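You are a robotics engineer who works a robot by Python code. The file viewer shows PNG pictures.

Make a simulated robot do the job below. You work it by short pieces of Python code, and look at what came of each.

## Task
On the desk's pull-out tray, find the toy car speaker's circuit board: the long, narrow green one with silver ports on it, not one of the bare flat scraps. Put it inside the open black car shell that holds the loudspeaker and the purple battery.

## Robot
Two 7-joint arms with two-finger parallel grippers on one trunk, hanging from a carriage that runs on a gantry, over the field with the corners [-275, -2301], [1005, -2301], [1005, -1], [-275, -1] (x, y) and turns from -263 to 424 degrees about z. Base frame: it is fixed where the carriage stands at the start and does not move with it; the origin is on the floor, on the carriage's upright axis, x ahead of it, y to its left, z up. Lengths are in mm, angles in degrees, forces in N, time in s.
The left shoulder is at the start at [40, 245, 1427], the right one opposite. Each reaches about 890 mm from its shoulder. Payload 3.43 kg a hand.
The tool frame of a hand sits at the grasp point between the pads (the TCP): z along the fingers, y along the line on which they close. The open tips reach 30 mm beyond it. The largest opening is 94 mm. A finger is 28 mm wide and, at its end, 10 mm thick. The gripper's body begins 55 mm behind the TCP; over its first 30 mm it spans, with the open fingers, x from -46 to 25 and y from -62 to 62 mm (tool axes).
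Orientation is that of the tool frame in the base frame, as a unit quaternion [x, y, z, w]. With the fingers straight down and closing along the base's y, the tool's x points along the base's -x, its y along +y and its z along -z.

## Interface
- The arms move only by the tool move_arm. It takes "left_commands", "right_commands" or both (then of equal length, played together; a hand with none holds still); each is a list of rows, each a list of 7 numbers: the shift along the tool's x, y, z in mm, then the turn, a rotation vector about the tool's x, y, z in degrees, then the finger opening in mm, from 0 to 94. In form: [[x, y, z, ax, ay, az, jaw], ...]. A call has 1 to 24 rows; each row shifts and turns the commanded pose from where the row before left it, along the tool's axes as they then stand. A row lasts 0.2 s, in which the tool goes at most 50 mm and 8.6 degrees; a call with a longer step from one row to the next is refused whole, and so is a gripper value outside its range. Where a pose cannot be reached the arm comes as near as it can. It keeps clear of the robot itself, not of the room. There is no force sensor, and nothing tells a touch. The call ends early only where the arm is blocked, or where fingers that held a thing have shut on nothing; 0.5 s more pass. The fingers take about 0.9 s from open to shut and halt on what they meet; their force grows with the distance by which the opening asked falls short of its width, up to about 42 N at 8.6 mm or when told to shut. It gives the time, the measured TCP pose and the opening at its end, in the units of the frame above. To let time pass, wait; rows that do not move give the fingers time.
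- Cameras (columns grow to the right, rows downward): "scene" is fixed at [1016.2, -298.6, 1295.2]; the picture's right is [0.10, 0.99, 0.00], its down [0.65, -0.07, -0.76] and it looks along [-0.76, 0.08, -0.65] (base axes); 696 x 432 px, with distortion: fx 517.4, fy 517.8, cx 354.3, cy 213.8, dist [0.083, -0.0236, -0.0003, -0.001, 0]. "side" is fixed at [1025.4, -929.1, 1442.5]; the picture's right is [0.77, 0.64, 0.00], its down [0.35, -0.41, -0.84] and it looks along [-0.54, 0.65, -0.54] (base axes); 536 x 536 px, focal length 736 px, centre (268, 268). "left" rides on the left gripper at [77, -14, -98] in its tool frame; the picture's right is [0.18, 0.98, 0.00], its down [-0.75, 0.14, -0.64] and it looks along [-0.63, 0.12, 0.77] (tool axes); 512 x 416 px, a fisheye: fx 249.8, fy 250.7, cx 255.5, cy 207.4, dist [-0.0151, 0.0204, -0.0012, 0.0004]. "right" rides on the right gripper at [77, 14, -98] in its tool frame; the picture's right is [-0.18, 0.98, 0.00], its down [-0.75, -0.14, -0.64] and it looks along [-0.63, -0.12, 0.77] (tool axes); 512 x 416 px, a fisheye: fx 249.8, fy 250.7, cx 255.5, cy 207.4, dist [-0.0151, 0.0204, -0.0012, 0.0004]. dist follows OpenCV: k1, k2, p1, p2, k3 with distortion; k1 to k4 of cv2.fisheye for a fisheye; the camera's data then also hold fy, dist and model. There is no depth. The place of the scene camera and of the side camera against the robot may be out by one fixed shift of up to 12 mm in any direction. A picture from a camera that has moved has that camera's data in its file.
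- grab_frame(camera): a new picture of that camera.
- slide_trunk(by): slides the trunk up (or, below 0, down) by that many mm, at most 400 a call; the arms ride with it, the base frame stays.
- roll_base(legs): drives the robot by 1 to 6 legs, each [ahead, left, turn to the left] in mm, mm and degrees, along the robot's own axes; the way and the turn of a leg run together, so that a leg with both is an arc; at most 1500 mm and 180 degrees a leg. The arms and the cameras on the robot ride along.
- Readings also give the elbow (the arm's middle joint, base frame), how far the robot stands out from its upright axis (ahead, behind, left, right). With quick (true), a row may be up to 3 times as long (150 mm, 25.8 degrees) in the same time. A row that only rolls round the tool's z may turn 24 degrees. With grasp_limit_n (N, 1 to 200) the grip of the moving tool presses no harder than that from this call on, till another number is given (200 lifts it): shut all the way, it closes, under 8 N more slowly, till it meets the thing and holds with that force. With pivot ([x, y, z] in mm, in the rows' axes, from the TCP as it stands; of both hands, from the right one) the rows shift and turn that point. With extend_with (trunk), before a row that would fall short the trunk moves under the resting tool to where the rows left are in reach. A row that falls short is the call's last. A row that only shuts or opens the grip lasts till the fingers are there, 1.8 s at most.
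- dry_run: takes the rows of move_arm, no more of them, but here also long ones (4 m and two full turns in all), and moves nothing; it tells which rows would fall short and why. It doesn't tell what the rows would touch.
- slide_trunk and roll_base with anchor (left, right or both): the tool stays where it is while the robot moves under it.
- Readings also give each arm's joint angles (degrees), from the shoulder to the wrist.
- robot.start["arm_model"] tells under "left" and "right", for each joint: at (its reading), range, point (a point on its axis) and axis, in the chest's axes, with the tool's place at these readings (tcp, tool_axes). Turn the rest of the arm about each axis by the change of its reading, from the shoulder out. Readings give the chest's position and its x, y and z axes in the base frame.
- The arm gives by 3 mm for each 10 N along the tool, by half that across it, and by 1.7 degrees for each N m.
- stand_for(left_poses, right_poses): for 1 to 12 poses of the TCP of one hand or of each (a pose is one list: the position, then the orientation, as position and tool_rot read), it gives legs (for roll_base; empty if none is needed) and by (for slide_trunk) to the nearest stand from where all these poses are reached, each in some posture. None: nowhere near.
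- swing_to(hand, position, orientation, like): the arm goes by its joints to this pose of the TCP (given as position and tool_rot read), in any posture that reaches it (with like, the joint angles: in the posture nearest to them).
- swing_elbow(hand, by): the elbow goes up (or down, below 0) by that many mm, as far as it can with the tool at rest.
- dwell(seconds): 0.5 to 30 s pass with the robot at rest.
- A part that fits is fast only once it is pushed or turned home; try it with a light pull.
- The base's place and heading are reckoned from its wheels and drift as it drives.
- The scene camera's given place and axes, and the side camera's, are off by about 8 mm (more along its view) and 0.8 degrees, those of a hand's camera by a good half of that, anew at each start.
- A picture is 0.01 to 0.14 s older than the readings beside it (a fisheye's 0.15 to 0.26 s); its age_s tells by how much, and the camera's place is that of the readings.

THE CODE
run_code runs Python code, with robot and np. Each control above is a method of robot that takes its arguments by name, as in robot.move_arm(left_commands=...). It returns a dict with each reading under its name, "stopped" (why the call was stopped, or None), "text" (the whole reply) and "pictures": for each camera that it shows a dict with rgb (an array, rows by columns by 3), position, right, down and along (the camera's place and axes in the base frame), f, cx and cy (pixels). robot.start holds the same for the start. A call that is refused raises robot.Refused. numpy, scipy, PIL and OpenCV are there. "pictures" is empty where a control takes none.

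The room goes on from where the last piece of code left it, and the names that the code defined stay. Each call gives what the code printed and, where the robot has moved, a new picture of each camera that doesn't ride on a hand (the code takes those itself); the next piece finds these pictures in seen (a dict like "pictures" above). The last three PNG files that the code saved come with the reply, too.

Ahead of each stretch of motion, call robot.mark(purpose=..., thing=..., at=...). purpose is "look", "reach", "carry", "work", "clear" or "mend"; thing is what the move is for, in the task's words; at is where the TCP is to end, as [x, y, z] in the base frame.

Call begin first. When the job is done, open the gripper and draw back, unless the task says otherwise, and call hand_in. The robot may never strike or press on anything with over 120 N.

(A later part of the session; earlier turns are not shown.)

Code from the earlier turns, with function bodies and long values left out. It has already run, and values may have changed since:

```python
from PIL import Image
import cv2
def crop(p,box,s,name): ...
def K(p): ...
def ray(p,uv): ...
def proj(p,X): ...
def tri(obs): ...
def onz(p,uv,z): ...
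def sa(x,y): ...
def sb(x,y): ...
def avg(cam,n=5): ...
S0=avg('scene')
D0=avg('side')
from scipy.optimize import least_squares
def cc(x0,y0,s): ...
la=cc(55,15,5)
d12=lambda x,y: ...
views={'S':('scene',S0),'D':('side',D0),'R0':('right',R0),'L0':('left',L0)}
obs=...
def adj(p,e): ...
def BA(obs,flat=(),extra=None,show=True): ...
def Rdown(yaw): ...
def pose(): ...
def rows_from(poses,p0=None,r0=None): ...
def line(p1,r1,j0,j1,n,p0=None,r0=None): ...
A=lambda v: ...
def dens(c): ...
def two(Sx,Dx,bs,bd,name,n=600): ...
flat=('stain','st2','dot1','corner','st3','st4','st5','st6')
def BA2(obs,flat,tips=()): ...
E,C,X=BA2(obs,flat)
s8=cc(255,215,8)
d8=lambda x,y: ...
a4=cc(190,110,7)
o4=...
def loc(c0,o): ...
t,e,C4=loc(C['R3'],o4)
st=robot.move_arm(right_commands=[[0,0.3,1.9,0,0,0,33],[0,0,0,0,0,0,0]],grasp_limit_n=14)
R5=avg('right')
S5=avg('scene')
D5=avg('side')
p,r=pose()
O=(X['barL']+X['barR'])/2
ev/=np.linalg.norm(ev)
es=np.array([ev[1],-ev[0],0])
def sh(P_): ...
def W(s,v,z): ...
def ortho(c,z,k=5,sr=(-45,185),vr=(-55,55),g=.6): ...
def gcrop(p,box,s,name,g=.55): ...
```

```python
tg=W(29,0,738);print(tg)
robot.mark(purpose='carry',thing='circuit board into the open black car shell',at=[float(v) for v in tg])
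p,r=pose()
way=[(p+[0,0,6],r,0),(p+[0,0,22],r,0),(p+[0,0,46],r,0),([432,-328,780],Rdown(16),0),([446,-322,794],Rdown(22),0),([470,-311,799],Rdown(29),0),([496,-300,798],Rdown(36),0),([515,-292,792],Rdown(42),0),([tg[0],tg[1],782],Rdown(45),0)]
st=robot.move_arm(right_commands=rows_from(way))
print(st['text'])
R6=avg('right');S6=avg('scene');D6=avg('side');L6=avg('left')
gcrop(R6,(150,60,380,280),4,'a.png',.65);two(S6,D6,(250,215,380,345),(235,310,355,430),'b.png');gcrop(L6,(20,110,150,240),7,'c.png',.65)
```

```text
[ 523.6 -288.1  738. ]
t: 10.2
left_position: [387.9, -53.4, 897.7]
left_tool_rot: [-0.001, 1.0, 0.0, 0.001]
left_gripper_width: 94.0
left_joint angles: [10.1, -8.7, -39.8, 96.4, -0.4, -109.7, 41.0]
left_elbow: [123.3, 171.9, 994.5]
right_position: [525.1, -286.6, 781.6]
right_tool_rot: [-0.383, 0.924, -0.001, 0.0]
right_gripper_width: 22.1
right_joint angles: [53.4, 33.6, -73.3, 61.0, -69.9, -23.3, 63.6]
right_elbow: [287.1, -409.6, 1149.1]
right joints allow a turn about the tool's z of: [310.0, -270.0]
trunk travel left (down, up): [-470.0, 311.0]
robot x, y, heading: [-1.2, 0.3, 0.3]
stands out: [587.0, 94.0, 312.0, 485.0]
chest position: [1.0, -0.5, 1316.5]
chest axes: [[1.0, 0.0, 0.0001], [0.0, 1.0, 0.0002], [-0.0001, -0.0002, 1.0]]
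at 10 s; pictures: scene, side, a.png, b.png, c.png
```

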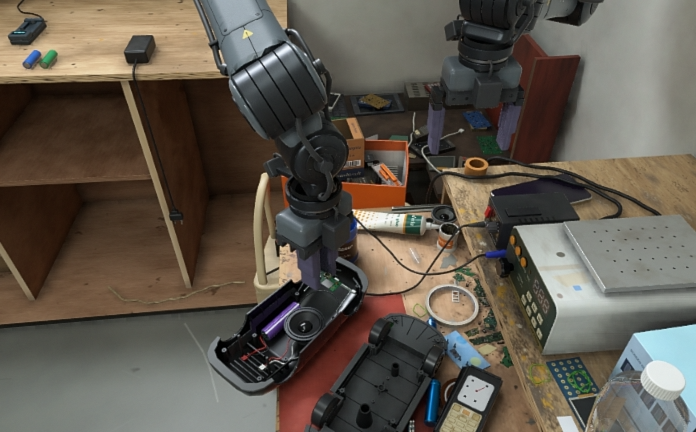

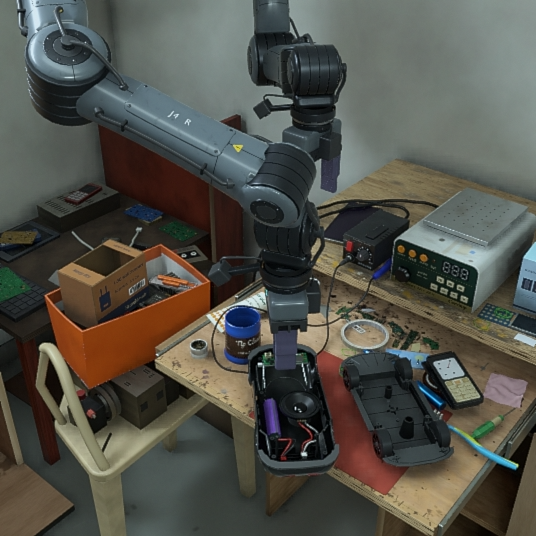

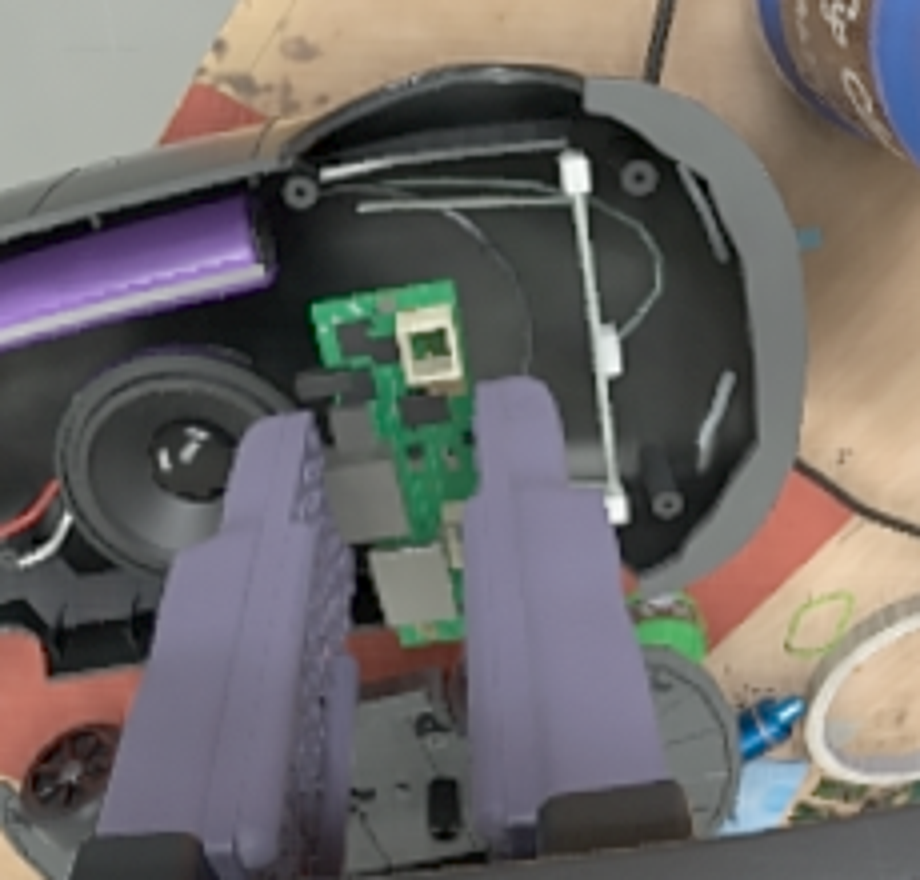

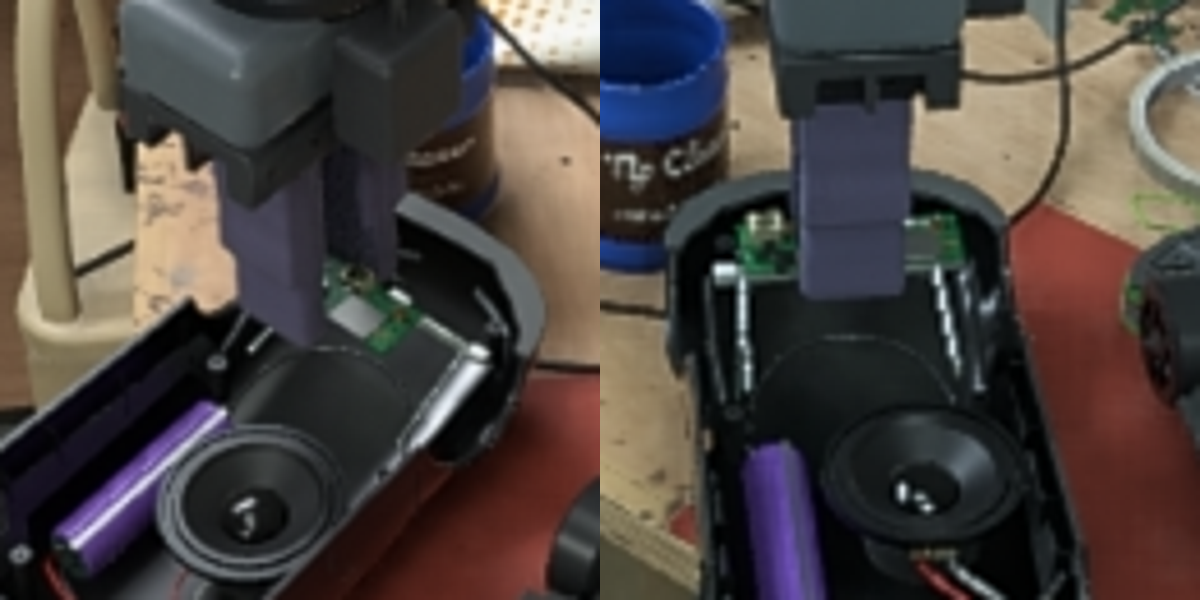

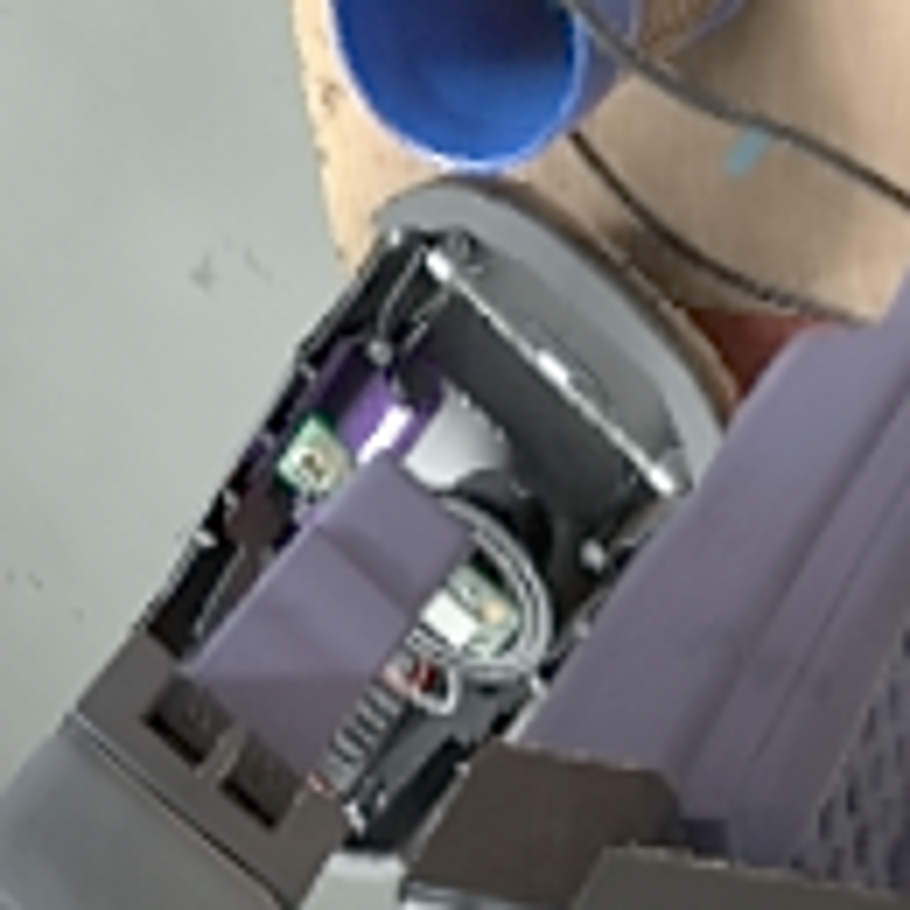

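```python
a6=cc(150,60,4);s9=cc(255,245,9);d9=cc(240,335,9);l7=cc(20,110,7)
s6=cc(250,215,600/130);d6=lambda x,y:cc(235,310,5)(x-600,y)
views['R6']=('right',R6);views['L6']=('left',L6)
obs['barL'].update({'R6':a6(575,174),'L6':l7(438,263),'S':s9(571,224),'D':d9(178,266)})
obs['barR'].update({'R6':a6(616,510),'L6':l7(659,476),'S':s9(886,416),'D':d9(589,236)})
obs['postFL']={'R6':a6(638,177),'S':s9(617,182),'D':d9(179,211)}
obs['postFR']={'R6':a6(667,503),'D':d9(576,185)}
obs['postML']={'R6':a6(300,191),'S':s9(379,437),'D':d9(195,516),'L6':l7(378,350)}
obs['postMR']={'L6':l7(593,553),'L0':la(376,703)}
obs['ribLend']={'R6':a6(358,208),'S':s9(440,416),'D':d9(221,480)}
obs['ribRend']={'S':s9(731,603),'D':d9(598,450)}
obs['wallLfront']={'R6':a6(566,142),'S':s9(548,210)}
obs['bumpL']={'R6':a6(584,80),'S':s9(517,140)}
obs['barM']={'R6':a6(609,355),'S':s9(734,306),'D':d9(383,237),'L6':l7(553,366)}
obs['mat2']['R6']=a6(195,82);obs['mat']['R6']=a6(853,513)
obs['teal']={'R6':a6(805,238),'L6':l7(748,150),'L0':la(487,460)};del obs['teal']['R6']
obs['h00']={'R6':a6(311,302),'D':d6(738,268),'L6':l7(277,468)}
obs['h01']={'R6':a6(453,279),'D':d6(737,226),'L6':l7(313,412)}
obs['h10']={'R6':a6(403,646),'S':s6(380,357),'D':d6(966,259)}
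obs['h11']={'S':s6(424,315),'D':d6(958,214),'L6':l7(521,610)}
obs['hconn']={'R6':a6(430,350),'D':d6(767,222),'L6':l7(314,463)}
obs['hsd']={'R6':a6(415,587),'S':s6(357,315)}
E,C,X=BA2(obs,flat);print(E)
for n in ['barL','barR','barM','postFL','postFR','postML','postMR','ribLend','ribRend','wallLfront','bumpL','spk','h00','h01','h10','h11','hconn','hsd','stain']: print(n,sh(X[n]),{v:round(float(np.linalg.norm(proj(C[v],X[n])[0]-uv)),1) for v,uv in obs[n].items()})
def curve(name,pr,oth):
    for q in pr:
        o,d=ray(C['R6'],a6(*q));zs=np.arange(680,740,.25);Pw=o+np.outer((zs-o[2])/d[2],d)
        er=sum(np.min(np.linalg.norm(proj(C[v],Pw)[:,None]-dens(np.array(c))[None],axis=2),1)**2 for v,c in oth.items())
        i=er.argmin();print(name,sh(Pw[i]),round(er[i]**.5,2))
curve('arc',[(450,213),(485,238),(515,280),(528,330),(528,365)],{'S':[s9(*q) for q in [(410,540),(440,470),(490,428),(540,412),(590,408),(650,418),(710,455),(745,510)]],'D':[d9(*q) for q in [(222,545),(240,475),(280,420),(325,392),(370,382),(440,381),(500,398),(550,435),(595,497)]]})
curve('rib',[(380,208),(450,205),(520,202),(570,200)],{'S':[s9(440,416),s9(590,252)],'D':[d9(221,480),d9(208,270)]})
curve('wall',[(330,174),(400,163),(480,152),(560,143)],{'S':[s9(388,415),s9(430,350),s9(548,210)],'D':[d9(178,505),d9(160,400),d9(148,270)]})
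curve('spk',[(58,440),(90,380),(160,351),(230,365),(280,400)],{'S':[s9(*q) for q in [(420,868),(330,835),(275,770),(260,700),(290,625),(370,572),(460,560),(550,585),(615,650),(628,720)]],'D':[d9(*q) for q in [(540,755),(440,738),(375,695),(352,635),(380,570),(450,520),(540,503),(630,517),(700,565),(722,620)]]})
```

```text
{'scene': array([10.4,  1. , -3.1, -0.4, -0.1, -0.2]), 'side': array([ 0.7,  2. , 10.5, -0.5,  0. , -0.3]), 'right': array([ 2.1, -6. , -1.7, -0.1, -0.2, -0.1]), 'left': array([ 0.3,  1.6, -1.3, -0.5,  0.2,  0.1])}
barL [ -3.4 -33.  718.6] {'S': 0.3, 'D': 0.6, 'L0': 0.4, 'R6': 0.3, 'L6': 0.2}
barR [ -4.   34.9 719.3] {'S': 0.2, 'D': 0.3, 'L0': 0.4, 'R6': 0.2, 'L6': 0.2}
barM [ -5.7   0.8 719.6] {'R6': 0.2, 'S': 0.2, 'D': 0.3, 'L6': 0.5}
postFL [-13.4 -32.  721.5] {'R6': 0.2, 'S': 0.0, 'D': 0.5}
postFR [-14.1  33.6 721.5] {'R6': 0.1, 'D': 0.1}
postML [ 43.3 -34.6 705.6] {'R6': 0.1, 'S': 0.0, 'D': 0.2, 'L6': 0.2}
postMR [ 44.   37.6 704.6] {'L6': 0.0, 'L0': 0.0}
ribLend [ 34.  -29.4 705.6] {'R6': 0.2, 'S': 0.3, 'D': 0.5}
ribRend [ 31.7  31.9 704.2] {'S': 0.1, 'D': 0.1}
wallLfront [ -2.9 -38.6 718.7] {'R6': 0.1, 'S': 0.1}
bumpL [ -6.5 -49.8 725.1] {'R6': 0.2, 'S': 0.8}
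spk [ 79.4  15.8 711.2] {'S': 0.0, 'D': 0.0, 'L0': 0.3, 'R0': 0.3}
h00 [ 36.8 -32.4 754.4] {'R6': 0.1, 'D': 0.4, 'L6': 0.8}
h01 [ 17.6 -31.6 753.3] {'R6': 0.0, 'D': 0.1, 'L6': 0.1}
h10 [ 37.4  32.1 752.8] {'R6': 0.2, 'S': 0.7, 'D': 0.2}
h11 [ 17.9  31.4 753.2] {'S': 0.3, 'D': 0.7, 'L6': 1.4}
hconn [ 22.2 -24.1 758.4] {'R6': 0.1, 'D': 0.6, 'L6': 0.5}
hsd [ 32.3  17.6 755.5] {'R6': 0.0, 'S': 0.0}
stain [ -38.8 -114.8  678.8] {'S': 0.2, 'R0': 0.2, 'L0': 0.6, 'R2': 0.2, 'R1': 0.1, 'R3': 0.2}
arc [ 18.5 -22.4 697.2] 0.67
arc [ 12.8 -16.7 698.5] 0.29
arc [  8.6  -7.7 699.5] 0.34
arc [  7.6   3.4 699.2] 0.4
arc [  8.6  11.  699.5] 0.75
rib [ 30.  -28.9 707. ] 0.84
rib [ 17.7 -28.3 710.8] 0.93
rib [  5.9 -28.2 714.8] 0.71
rib [ -2.3 -28.1 717.2] 0.76
wall [ 37.4 -36.6 706. ] 0.6
wall [ 24.5 -37.8 712. ] 0.66
wall [ 11.  -38.1 715. ] 0.59
wall [ -1.9 -38.7 719. ] 0.7
spk [103.2   1.7 712.2] 0.47
spk [ 91.6  -9.4 711.8] 1.02
spk [ 75.5 -12.3 712.5] 0.66
spk [ 63.2  -6.5 712.5] 0.89
spk [ 55.9   2.8 712.5] 0.55
at 10 s; pictures: none, as the robot has not moved
```

```python
robot.mark(purpose='carry',thing='circuit board into the open black car shell',at=[525,-285,743])
st=robot.move_arm(right_commands=[[-.5,.6,10,0,0,0,0],[-.5,.6,12,0,0,0,0],[-.2,.4,8,0,0,0,0],[0,0,4.5,0,0,0,0],[0,0,2.5,0,0,0,0]])
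print(st['stopped'],st['right_position'],st['right_tool_rot'],st['right_gripper_width'])
R7=avg('right');S7=avg('scene');D7=avg('side');L7=avg('left')
gcrop(R7,(160,90,340,250),6,'a.png',.65);two(S7,D7,(270,245,370,345),(245,335,345,435),'b.png');gcrop(L7,(20,110,150,240),7,'c.png',.65)
```

```text
None [522.9, -286.3, 745.3] [-0.381, 0.924, -0.002, 0.001] 22.1
at 12 s; pictures: scene, side, a.png, b.png, c.png
```

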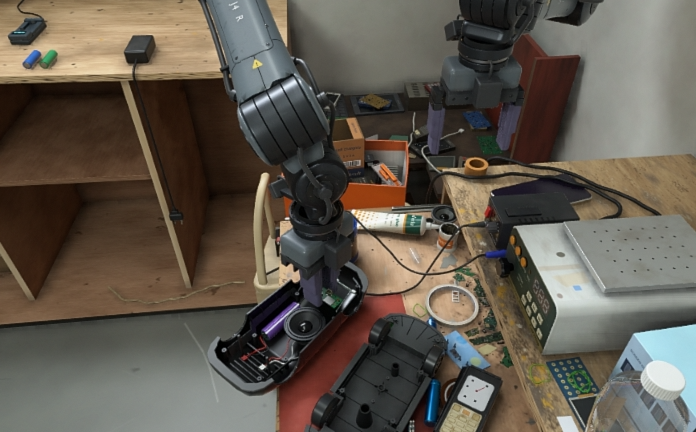

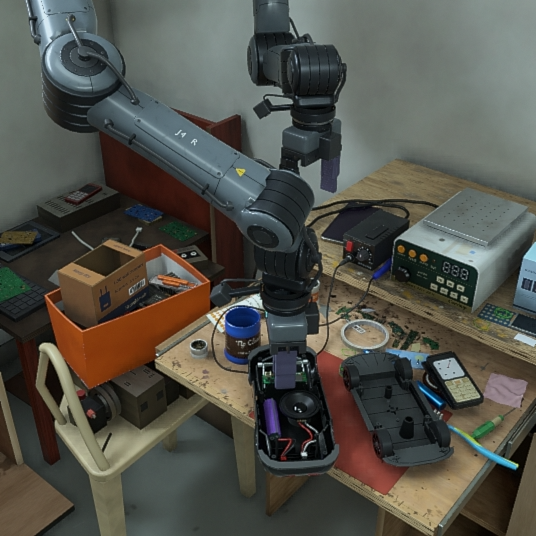

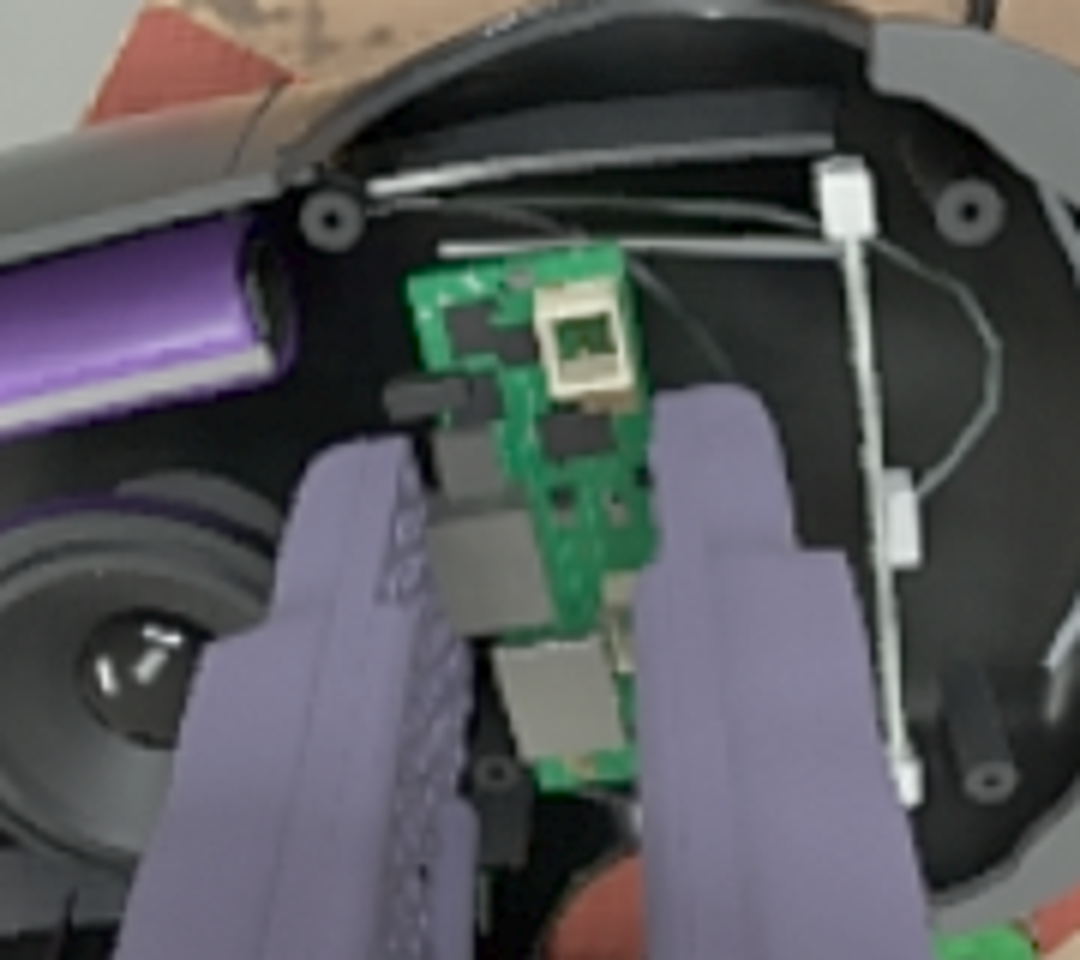

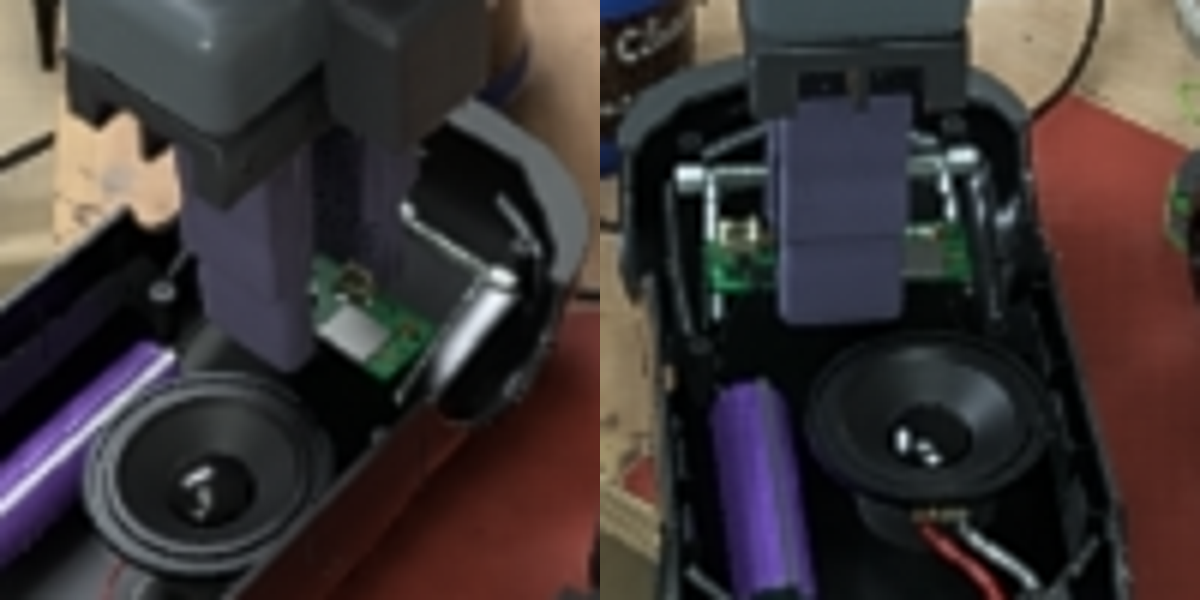

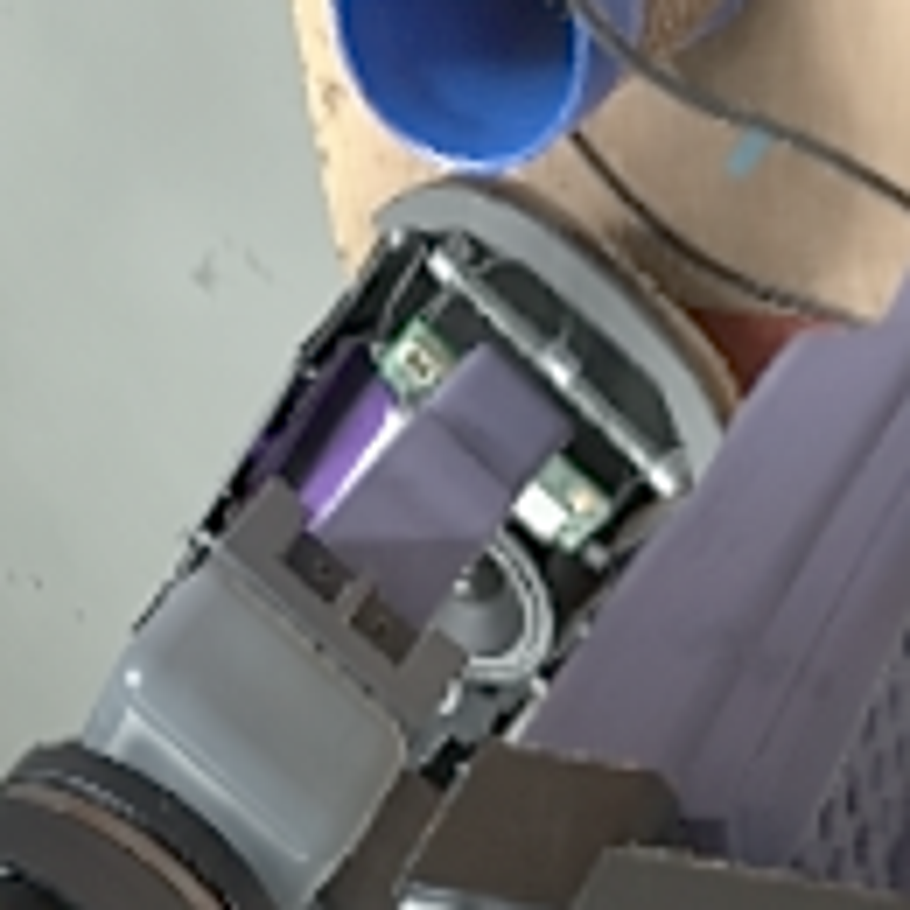

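```python
a7=cc(160,90,6);s7=cc(270,245,6);d7=lambda x,y:cc(245,335,6)(x-600,y)
t,e,C7=loc(C['R6'],{'postML':a7(331,218),'postFL':a7(969,211),'postFR':a7(990,780),'postMR':a7(497,773),'barL':a7(845,203)});print(t@es,t@ev,t[2],e)
for n,o in {'00':[(C7,a7(406,274)),(C['D'],d7(706,291))],'01':[(C7,a7(619,240)),(C['D'],d7(705,243)),(C['L6'],l7(416,312))],'10':[(C7,a7(540,791)),(C['S'],s7(384,381)),(C['D'],d7(974,279)),(C['L6'],l7(572,551))],'rib':[(C7,a7(440,248)),(C['R6'],a6(358,208)),(C['S'],s9(440,416))]}.items():
    x,e=tri(o);print(n,sh(x),e)
```

```text
-1.1696579073297007 0.4785306647853478 -38.652064135989285 1.0510543293330272
00 [ 35.6 -32.3 715.8] [0.3, 0.3]
01 [ 16.5 -31.  713.9] [0.2, 0.3, 0.1]
10 [ 36.4  32.1 715.5] [0.3, 0.5, 0.3, 0.4]
rib [ 33.9 -29.6 705.9] [0.3, 0.3, 0.0]
at 12 s; pictures: none, as the robot has not moved
```

```python
st=robot.move_arm(right_commands=[[-.9,.2,2.3,0,0,0,0]])
robot.mark(purpose='clear',thing='circuit board in the car shell',at=[520,-290,860])
st=robot.move_arm(right_commands=[[0,0,0,0,0,0,29]])
print(st['stopped'],st['right_position'],st['right_tool_rot'],st['right_gripper_width'])
R8=avg('right');S8=avg('scene');D8=avg('side');L8=avg('left')
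gcrop(R8,(160,90,340,250),6,'a.png',.65);two(S8,D8,(270,245,370,345),(245,335,345,435),'b.png');gcrop(L8,(20,110,150,240),7,'c.png',.65)
```

```text
None [520.5, -286.5, 741.5] [-0.382, 0.924, 0.002, 0.002] 29.1
at 13 s; pictures: scene, side, a.png, b.png, c.png
```

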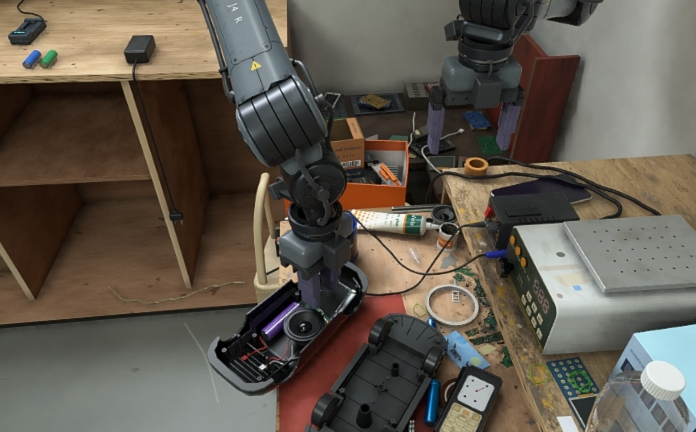

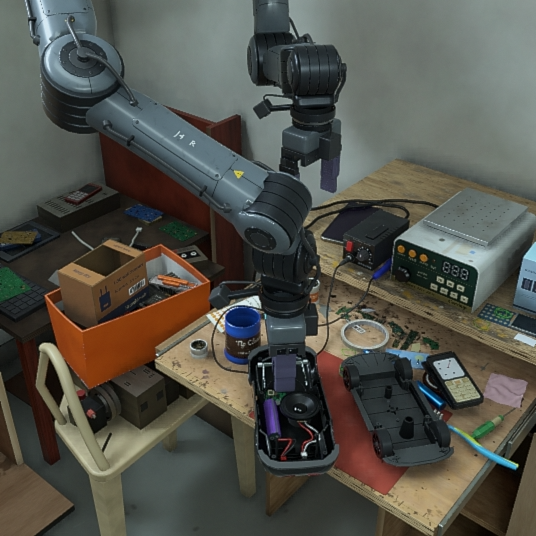

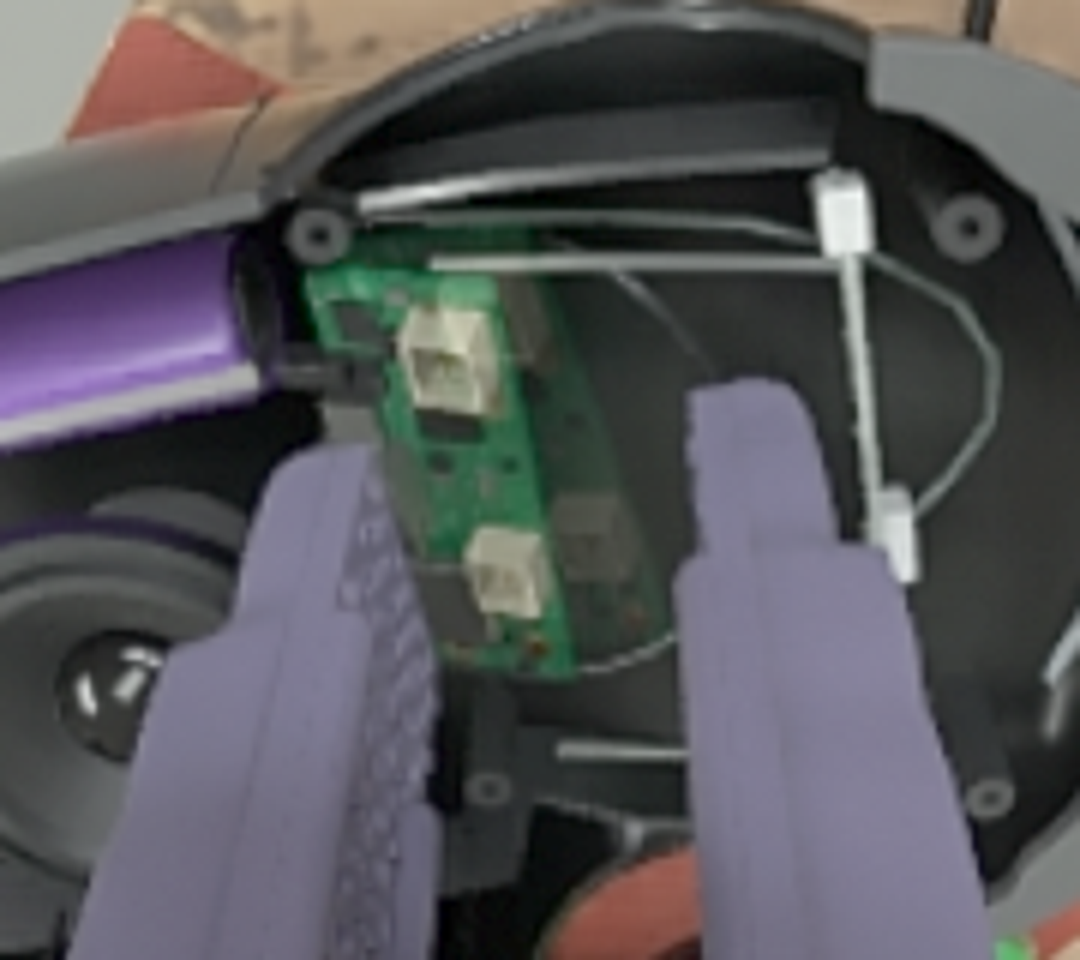

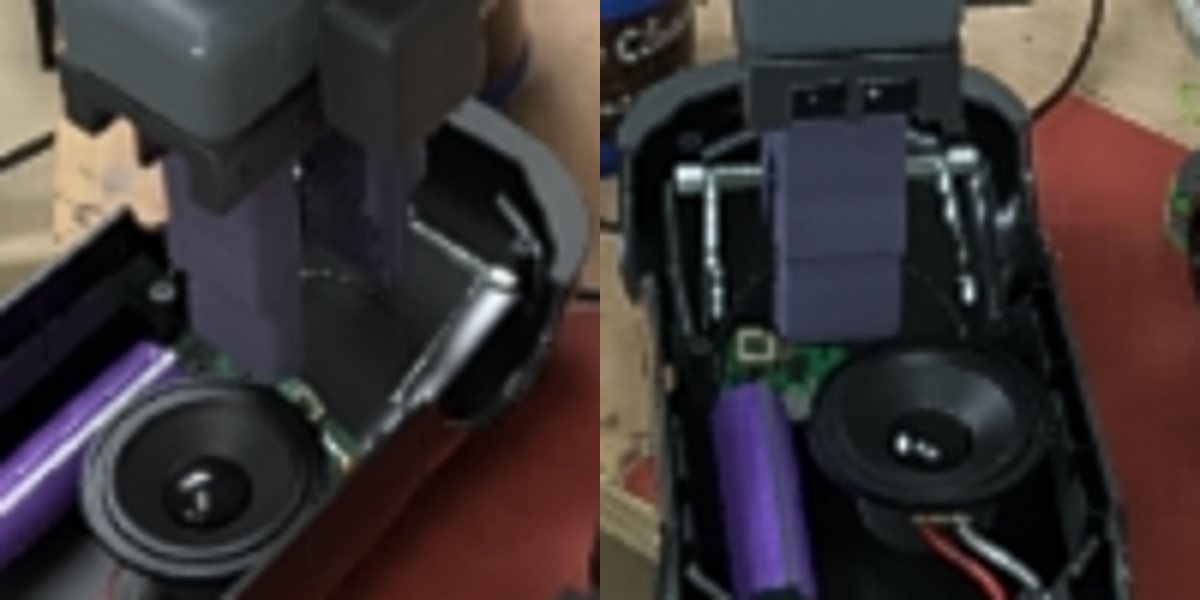

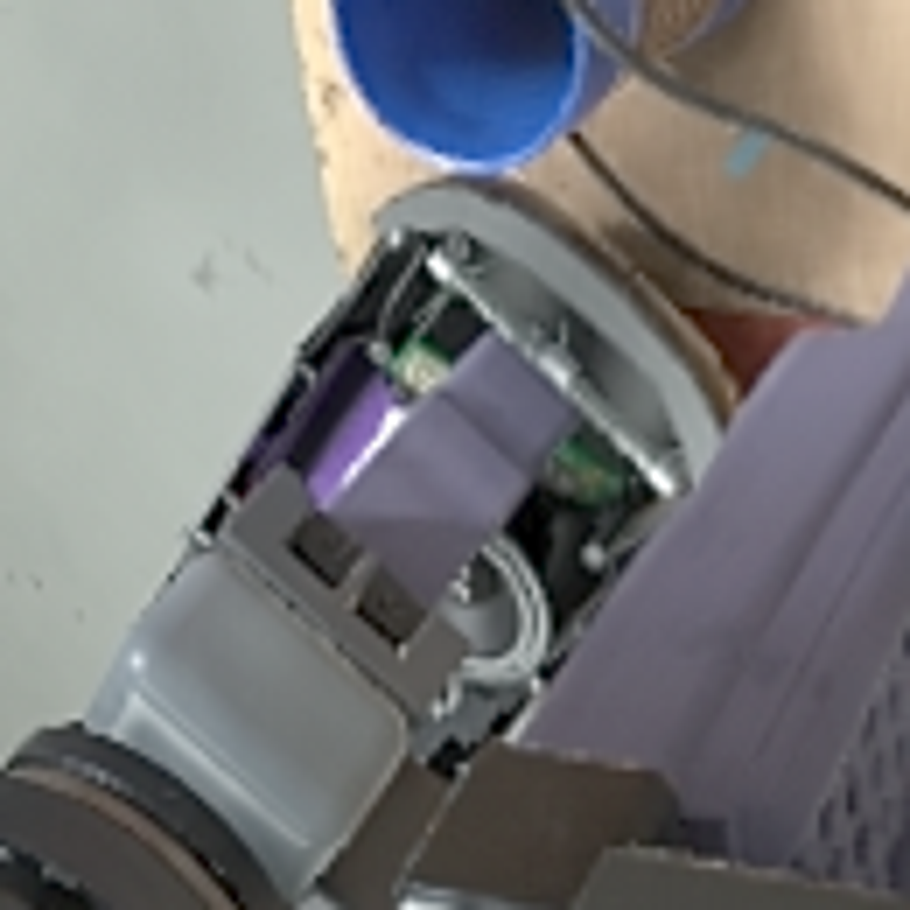

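```python
robot.mark(purpose='clear',thing='circuit board in the car shell',at=[505,-300,880])
p,r=pose()
way=[(p+[0,0,7],r,29),(p+[0,0,25],r,29),(p+[0,0,55],r,29),(p+[-5,-4,92],r,52),(p+[-11,-10,122],r,74),([505,-300,880],r,94)]
st=robot.move_arm(right_commands=rows_from(way))
print(st['stopped'],st['right_position'],st['right_gripper_width'])
R9=avg('right');S9=avg('scene');D9=avg('side');L9=avg('left')
gcrop(R9,(160,40,340,180),6,'a.png',.65)
im=Image.new('RGB',(1200,1200))
for i,(a,b) in enumerate([(S0,D0),(S9,D9)]):
    im.paste(Image.fromarray(a['rgb']).crop((200,200,400,400)).resize((600,600),Image.BICUBIC),(600*i,0))
    im.paste(Image.fromarray(b['rgb']).crop((180,290,380,490)).resize((600,600),Image.BICUBIC),(600*i,600))
im.save('b.png');gcrop(L9,(20,110,150,240),7,'c.png',.65)
```

```text
None [507.7, -299.2, 882.4] 93.8
at 14 s; pictures: scene, side, a.png, b.png, c.png
```

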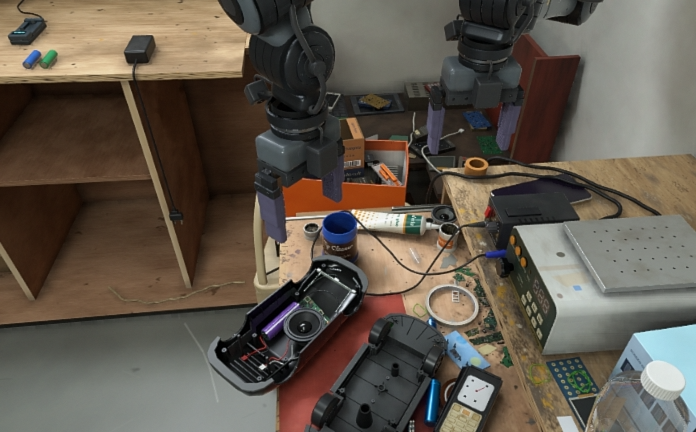

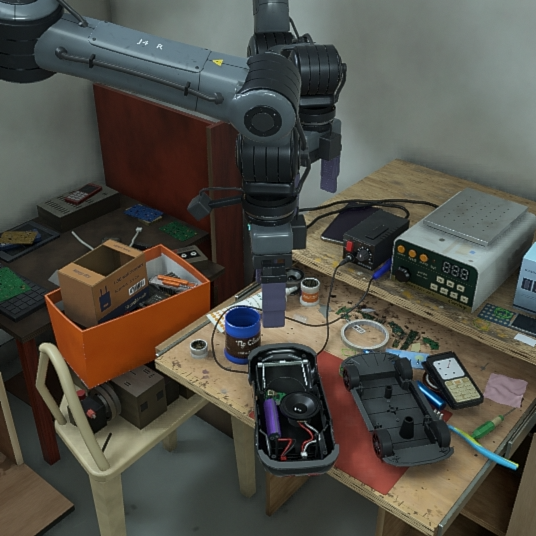

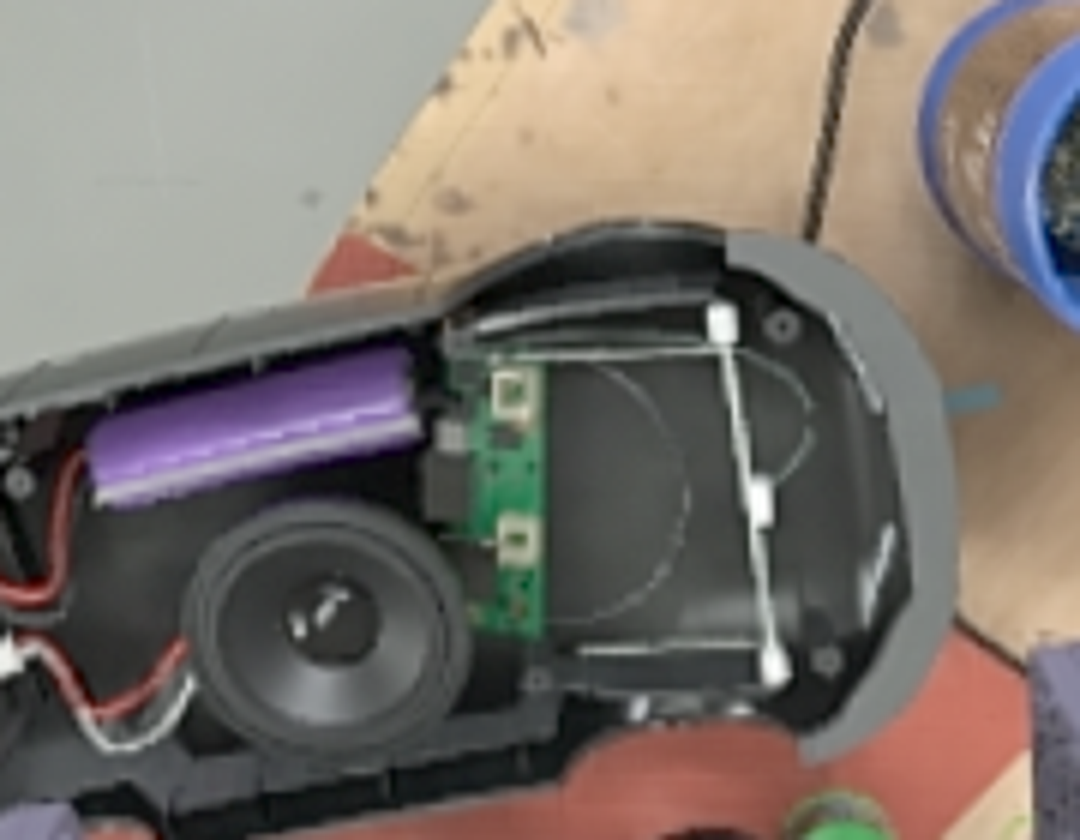

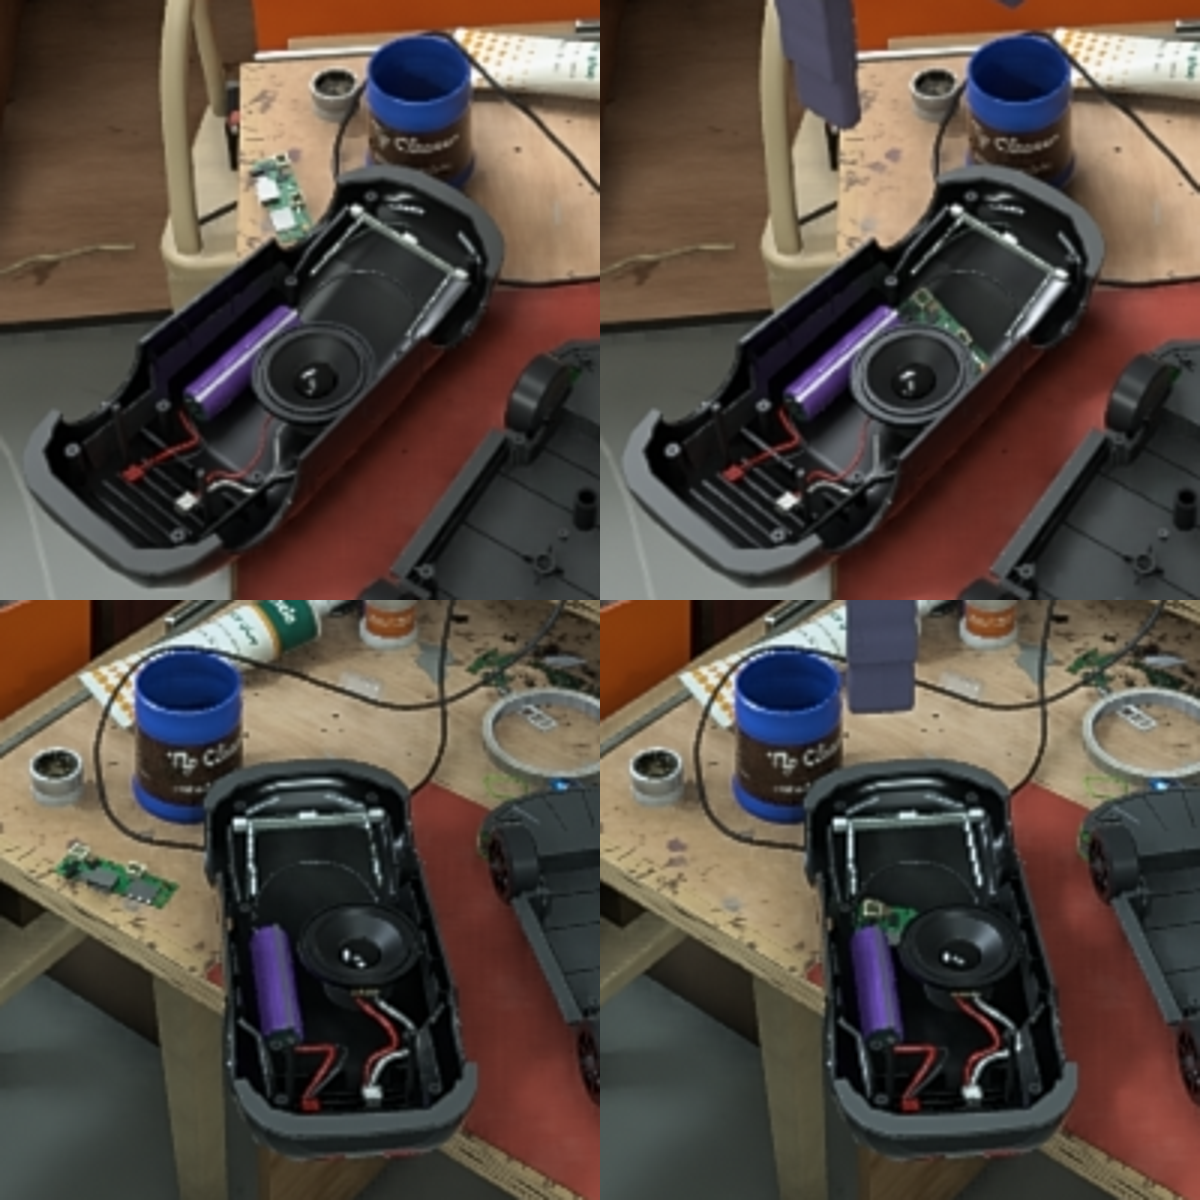

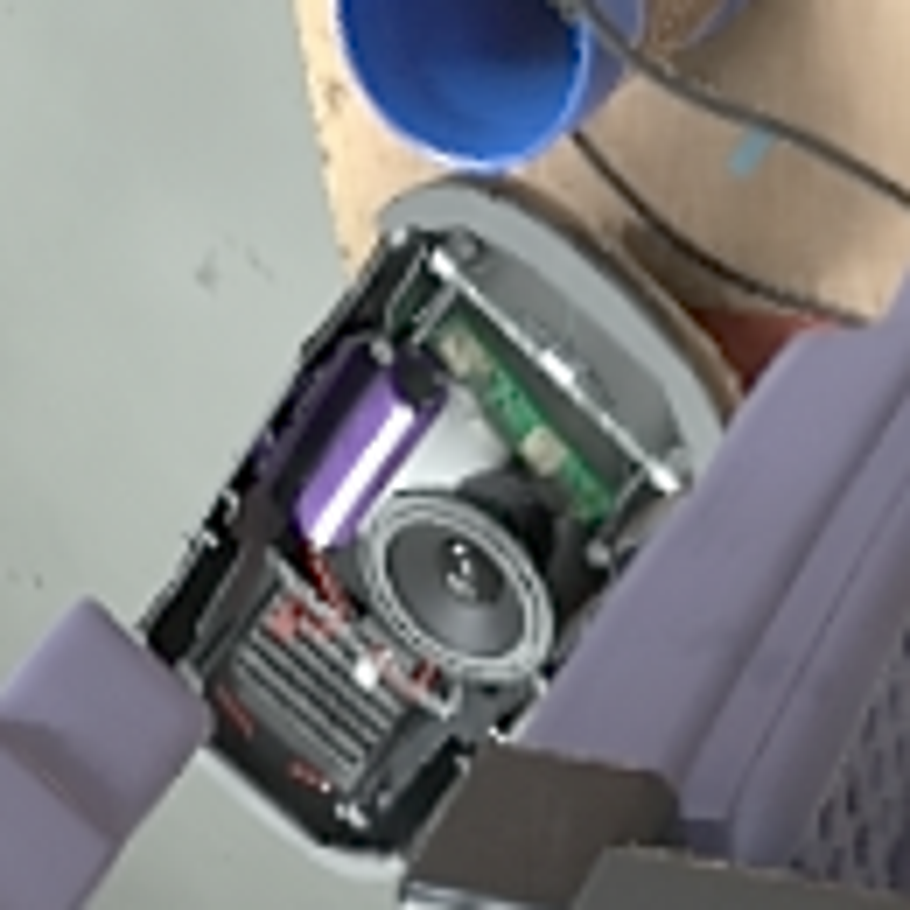

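Request:
hand_in()

```text
Handed in.
```

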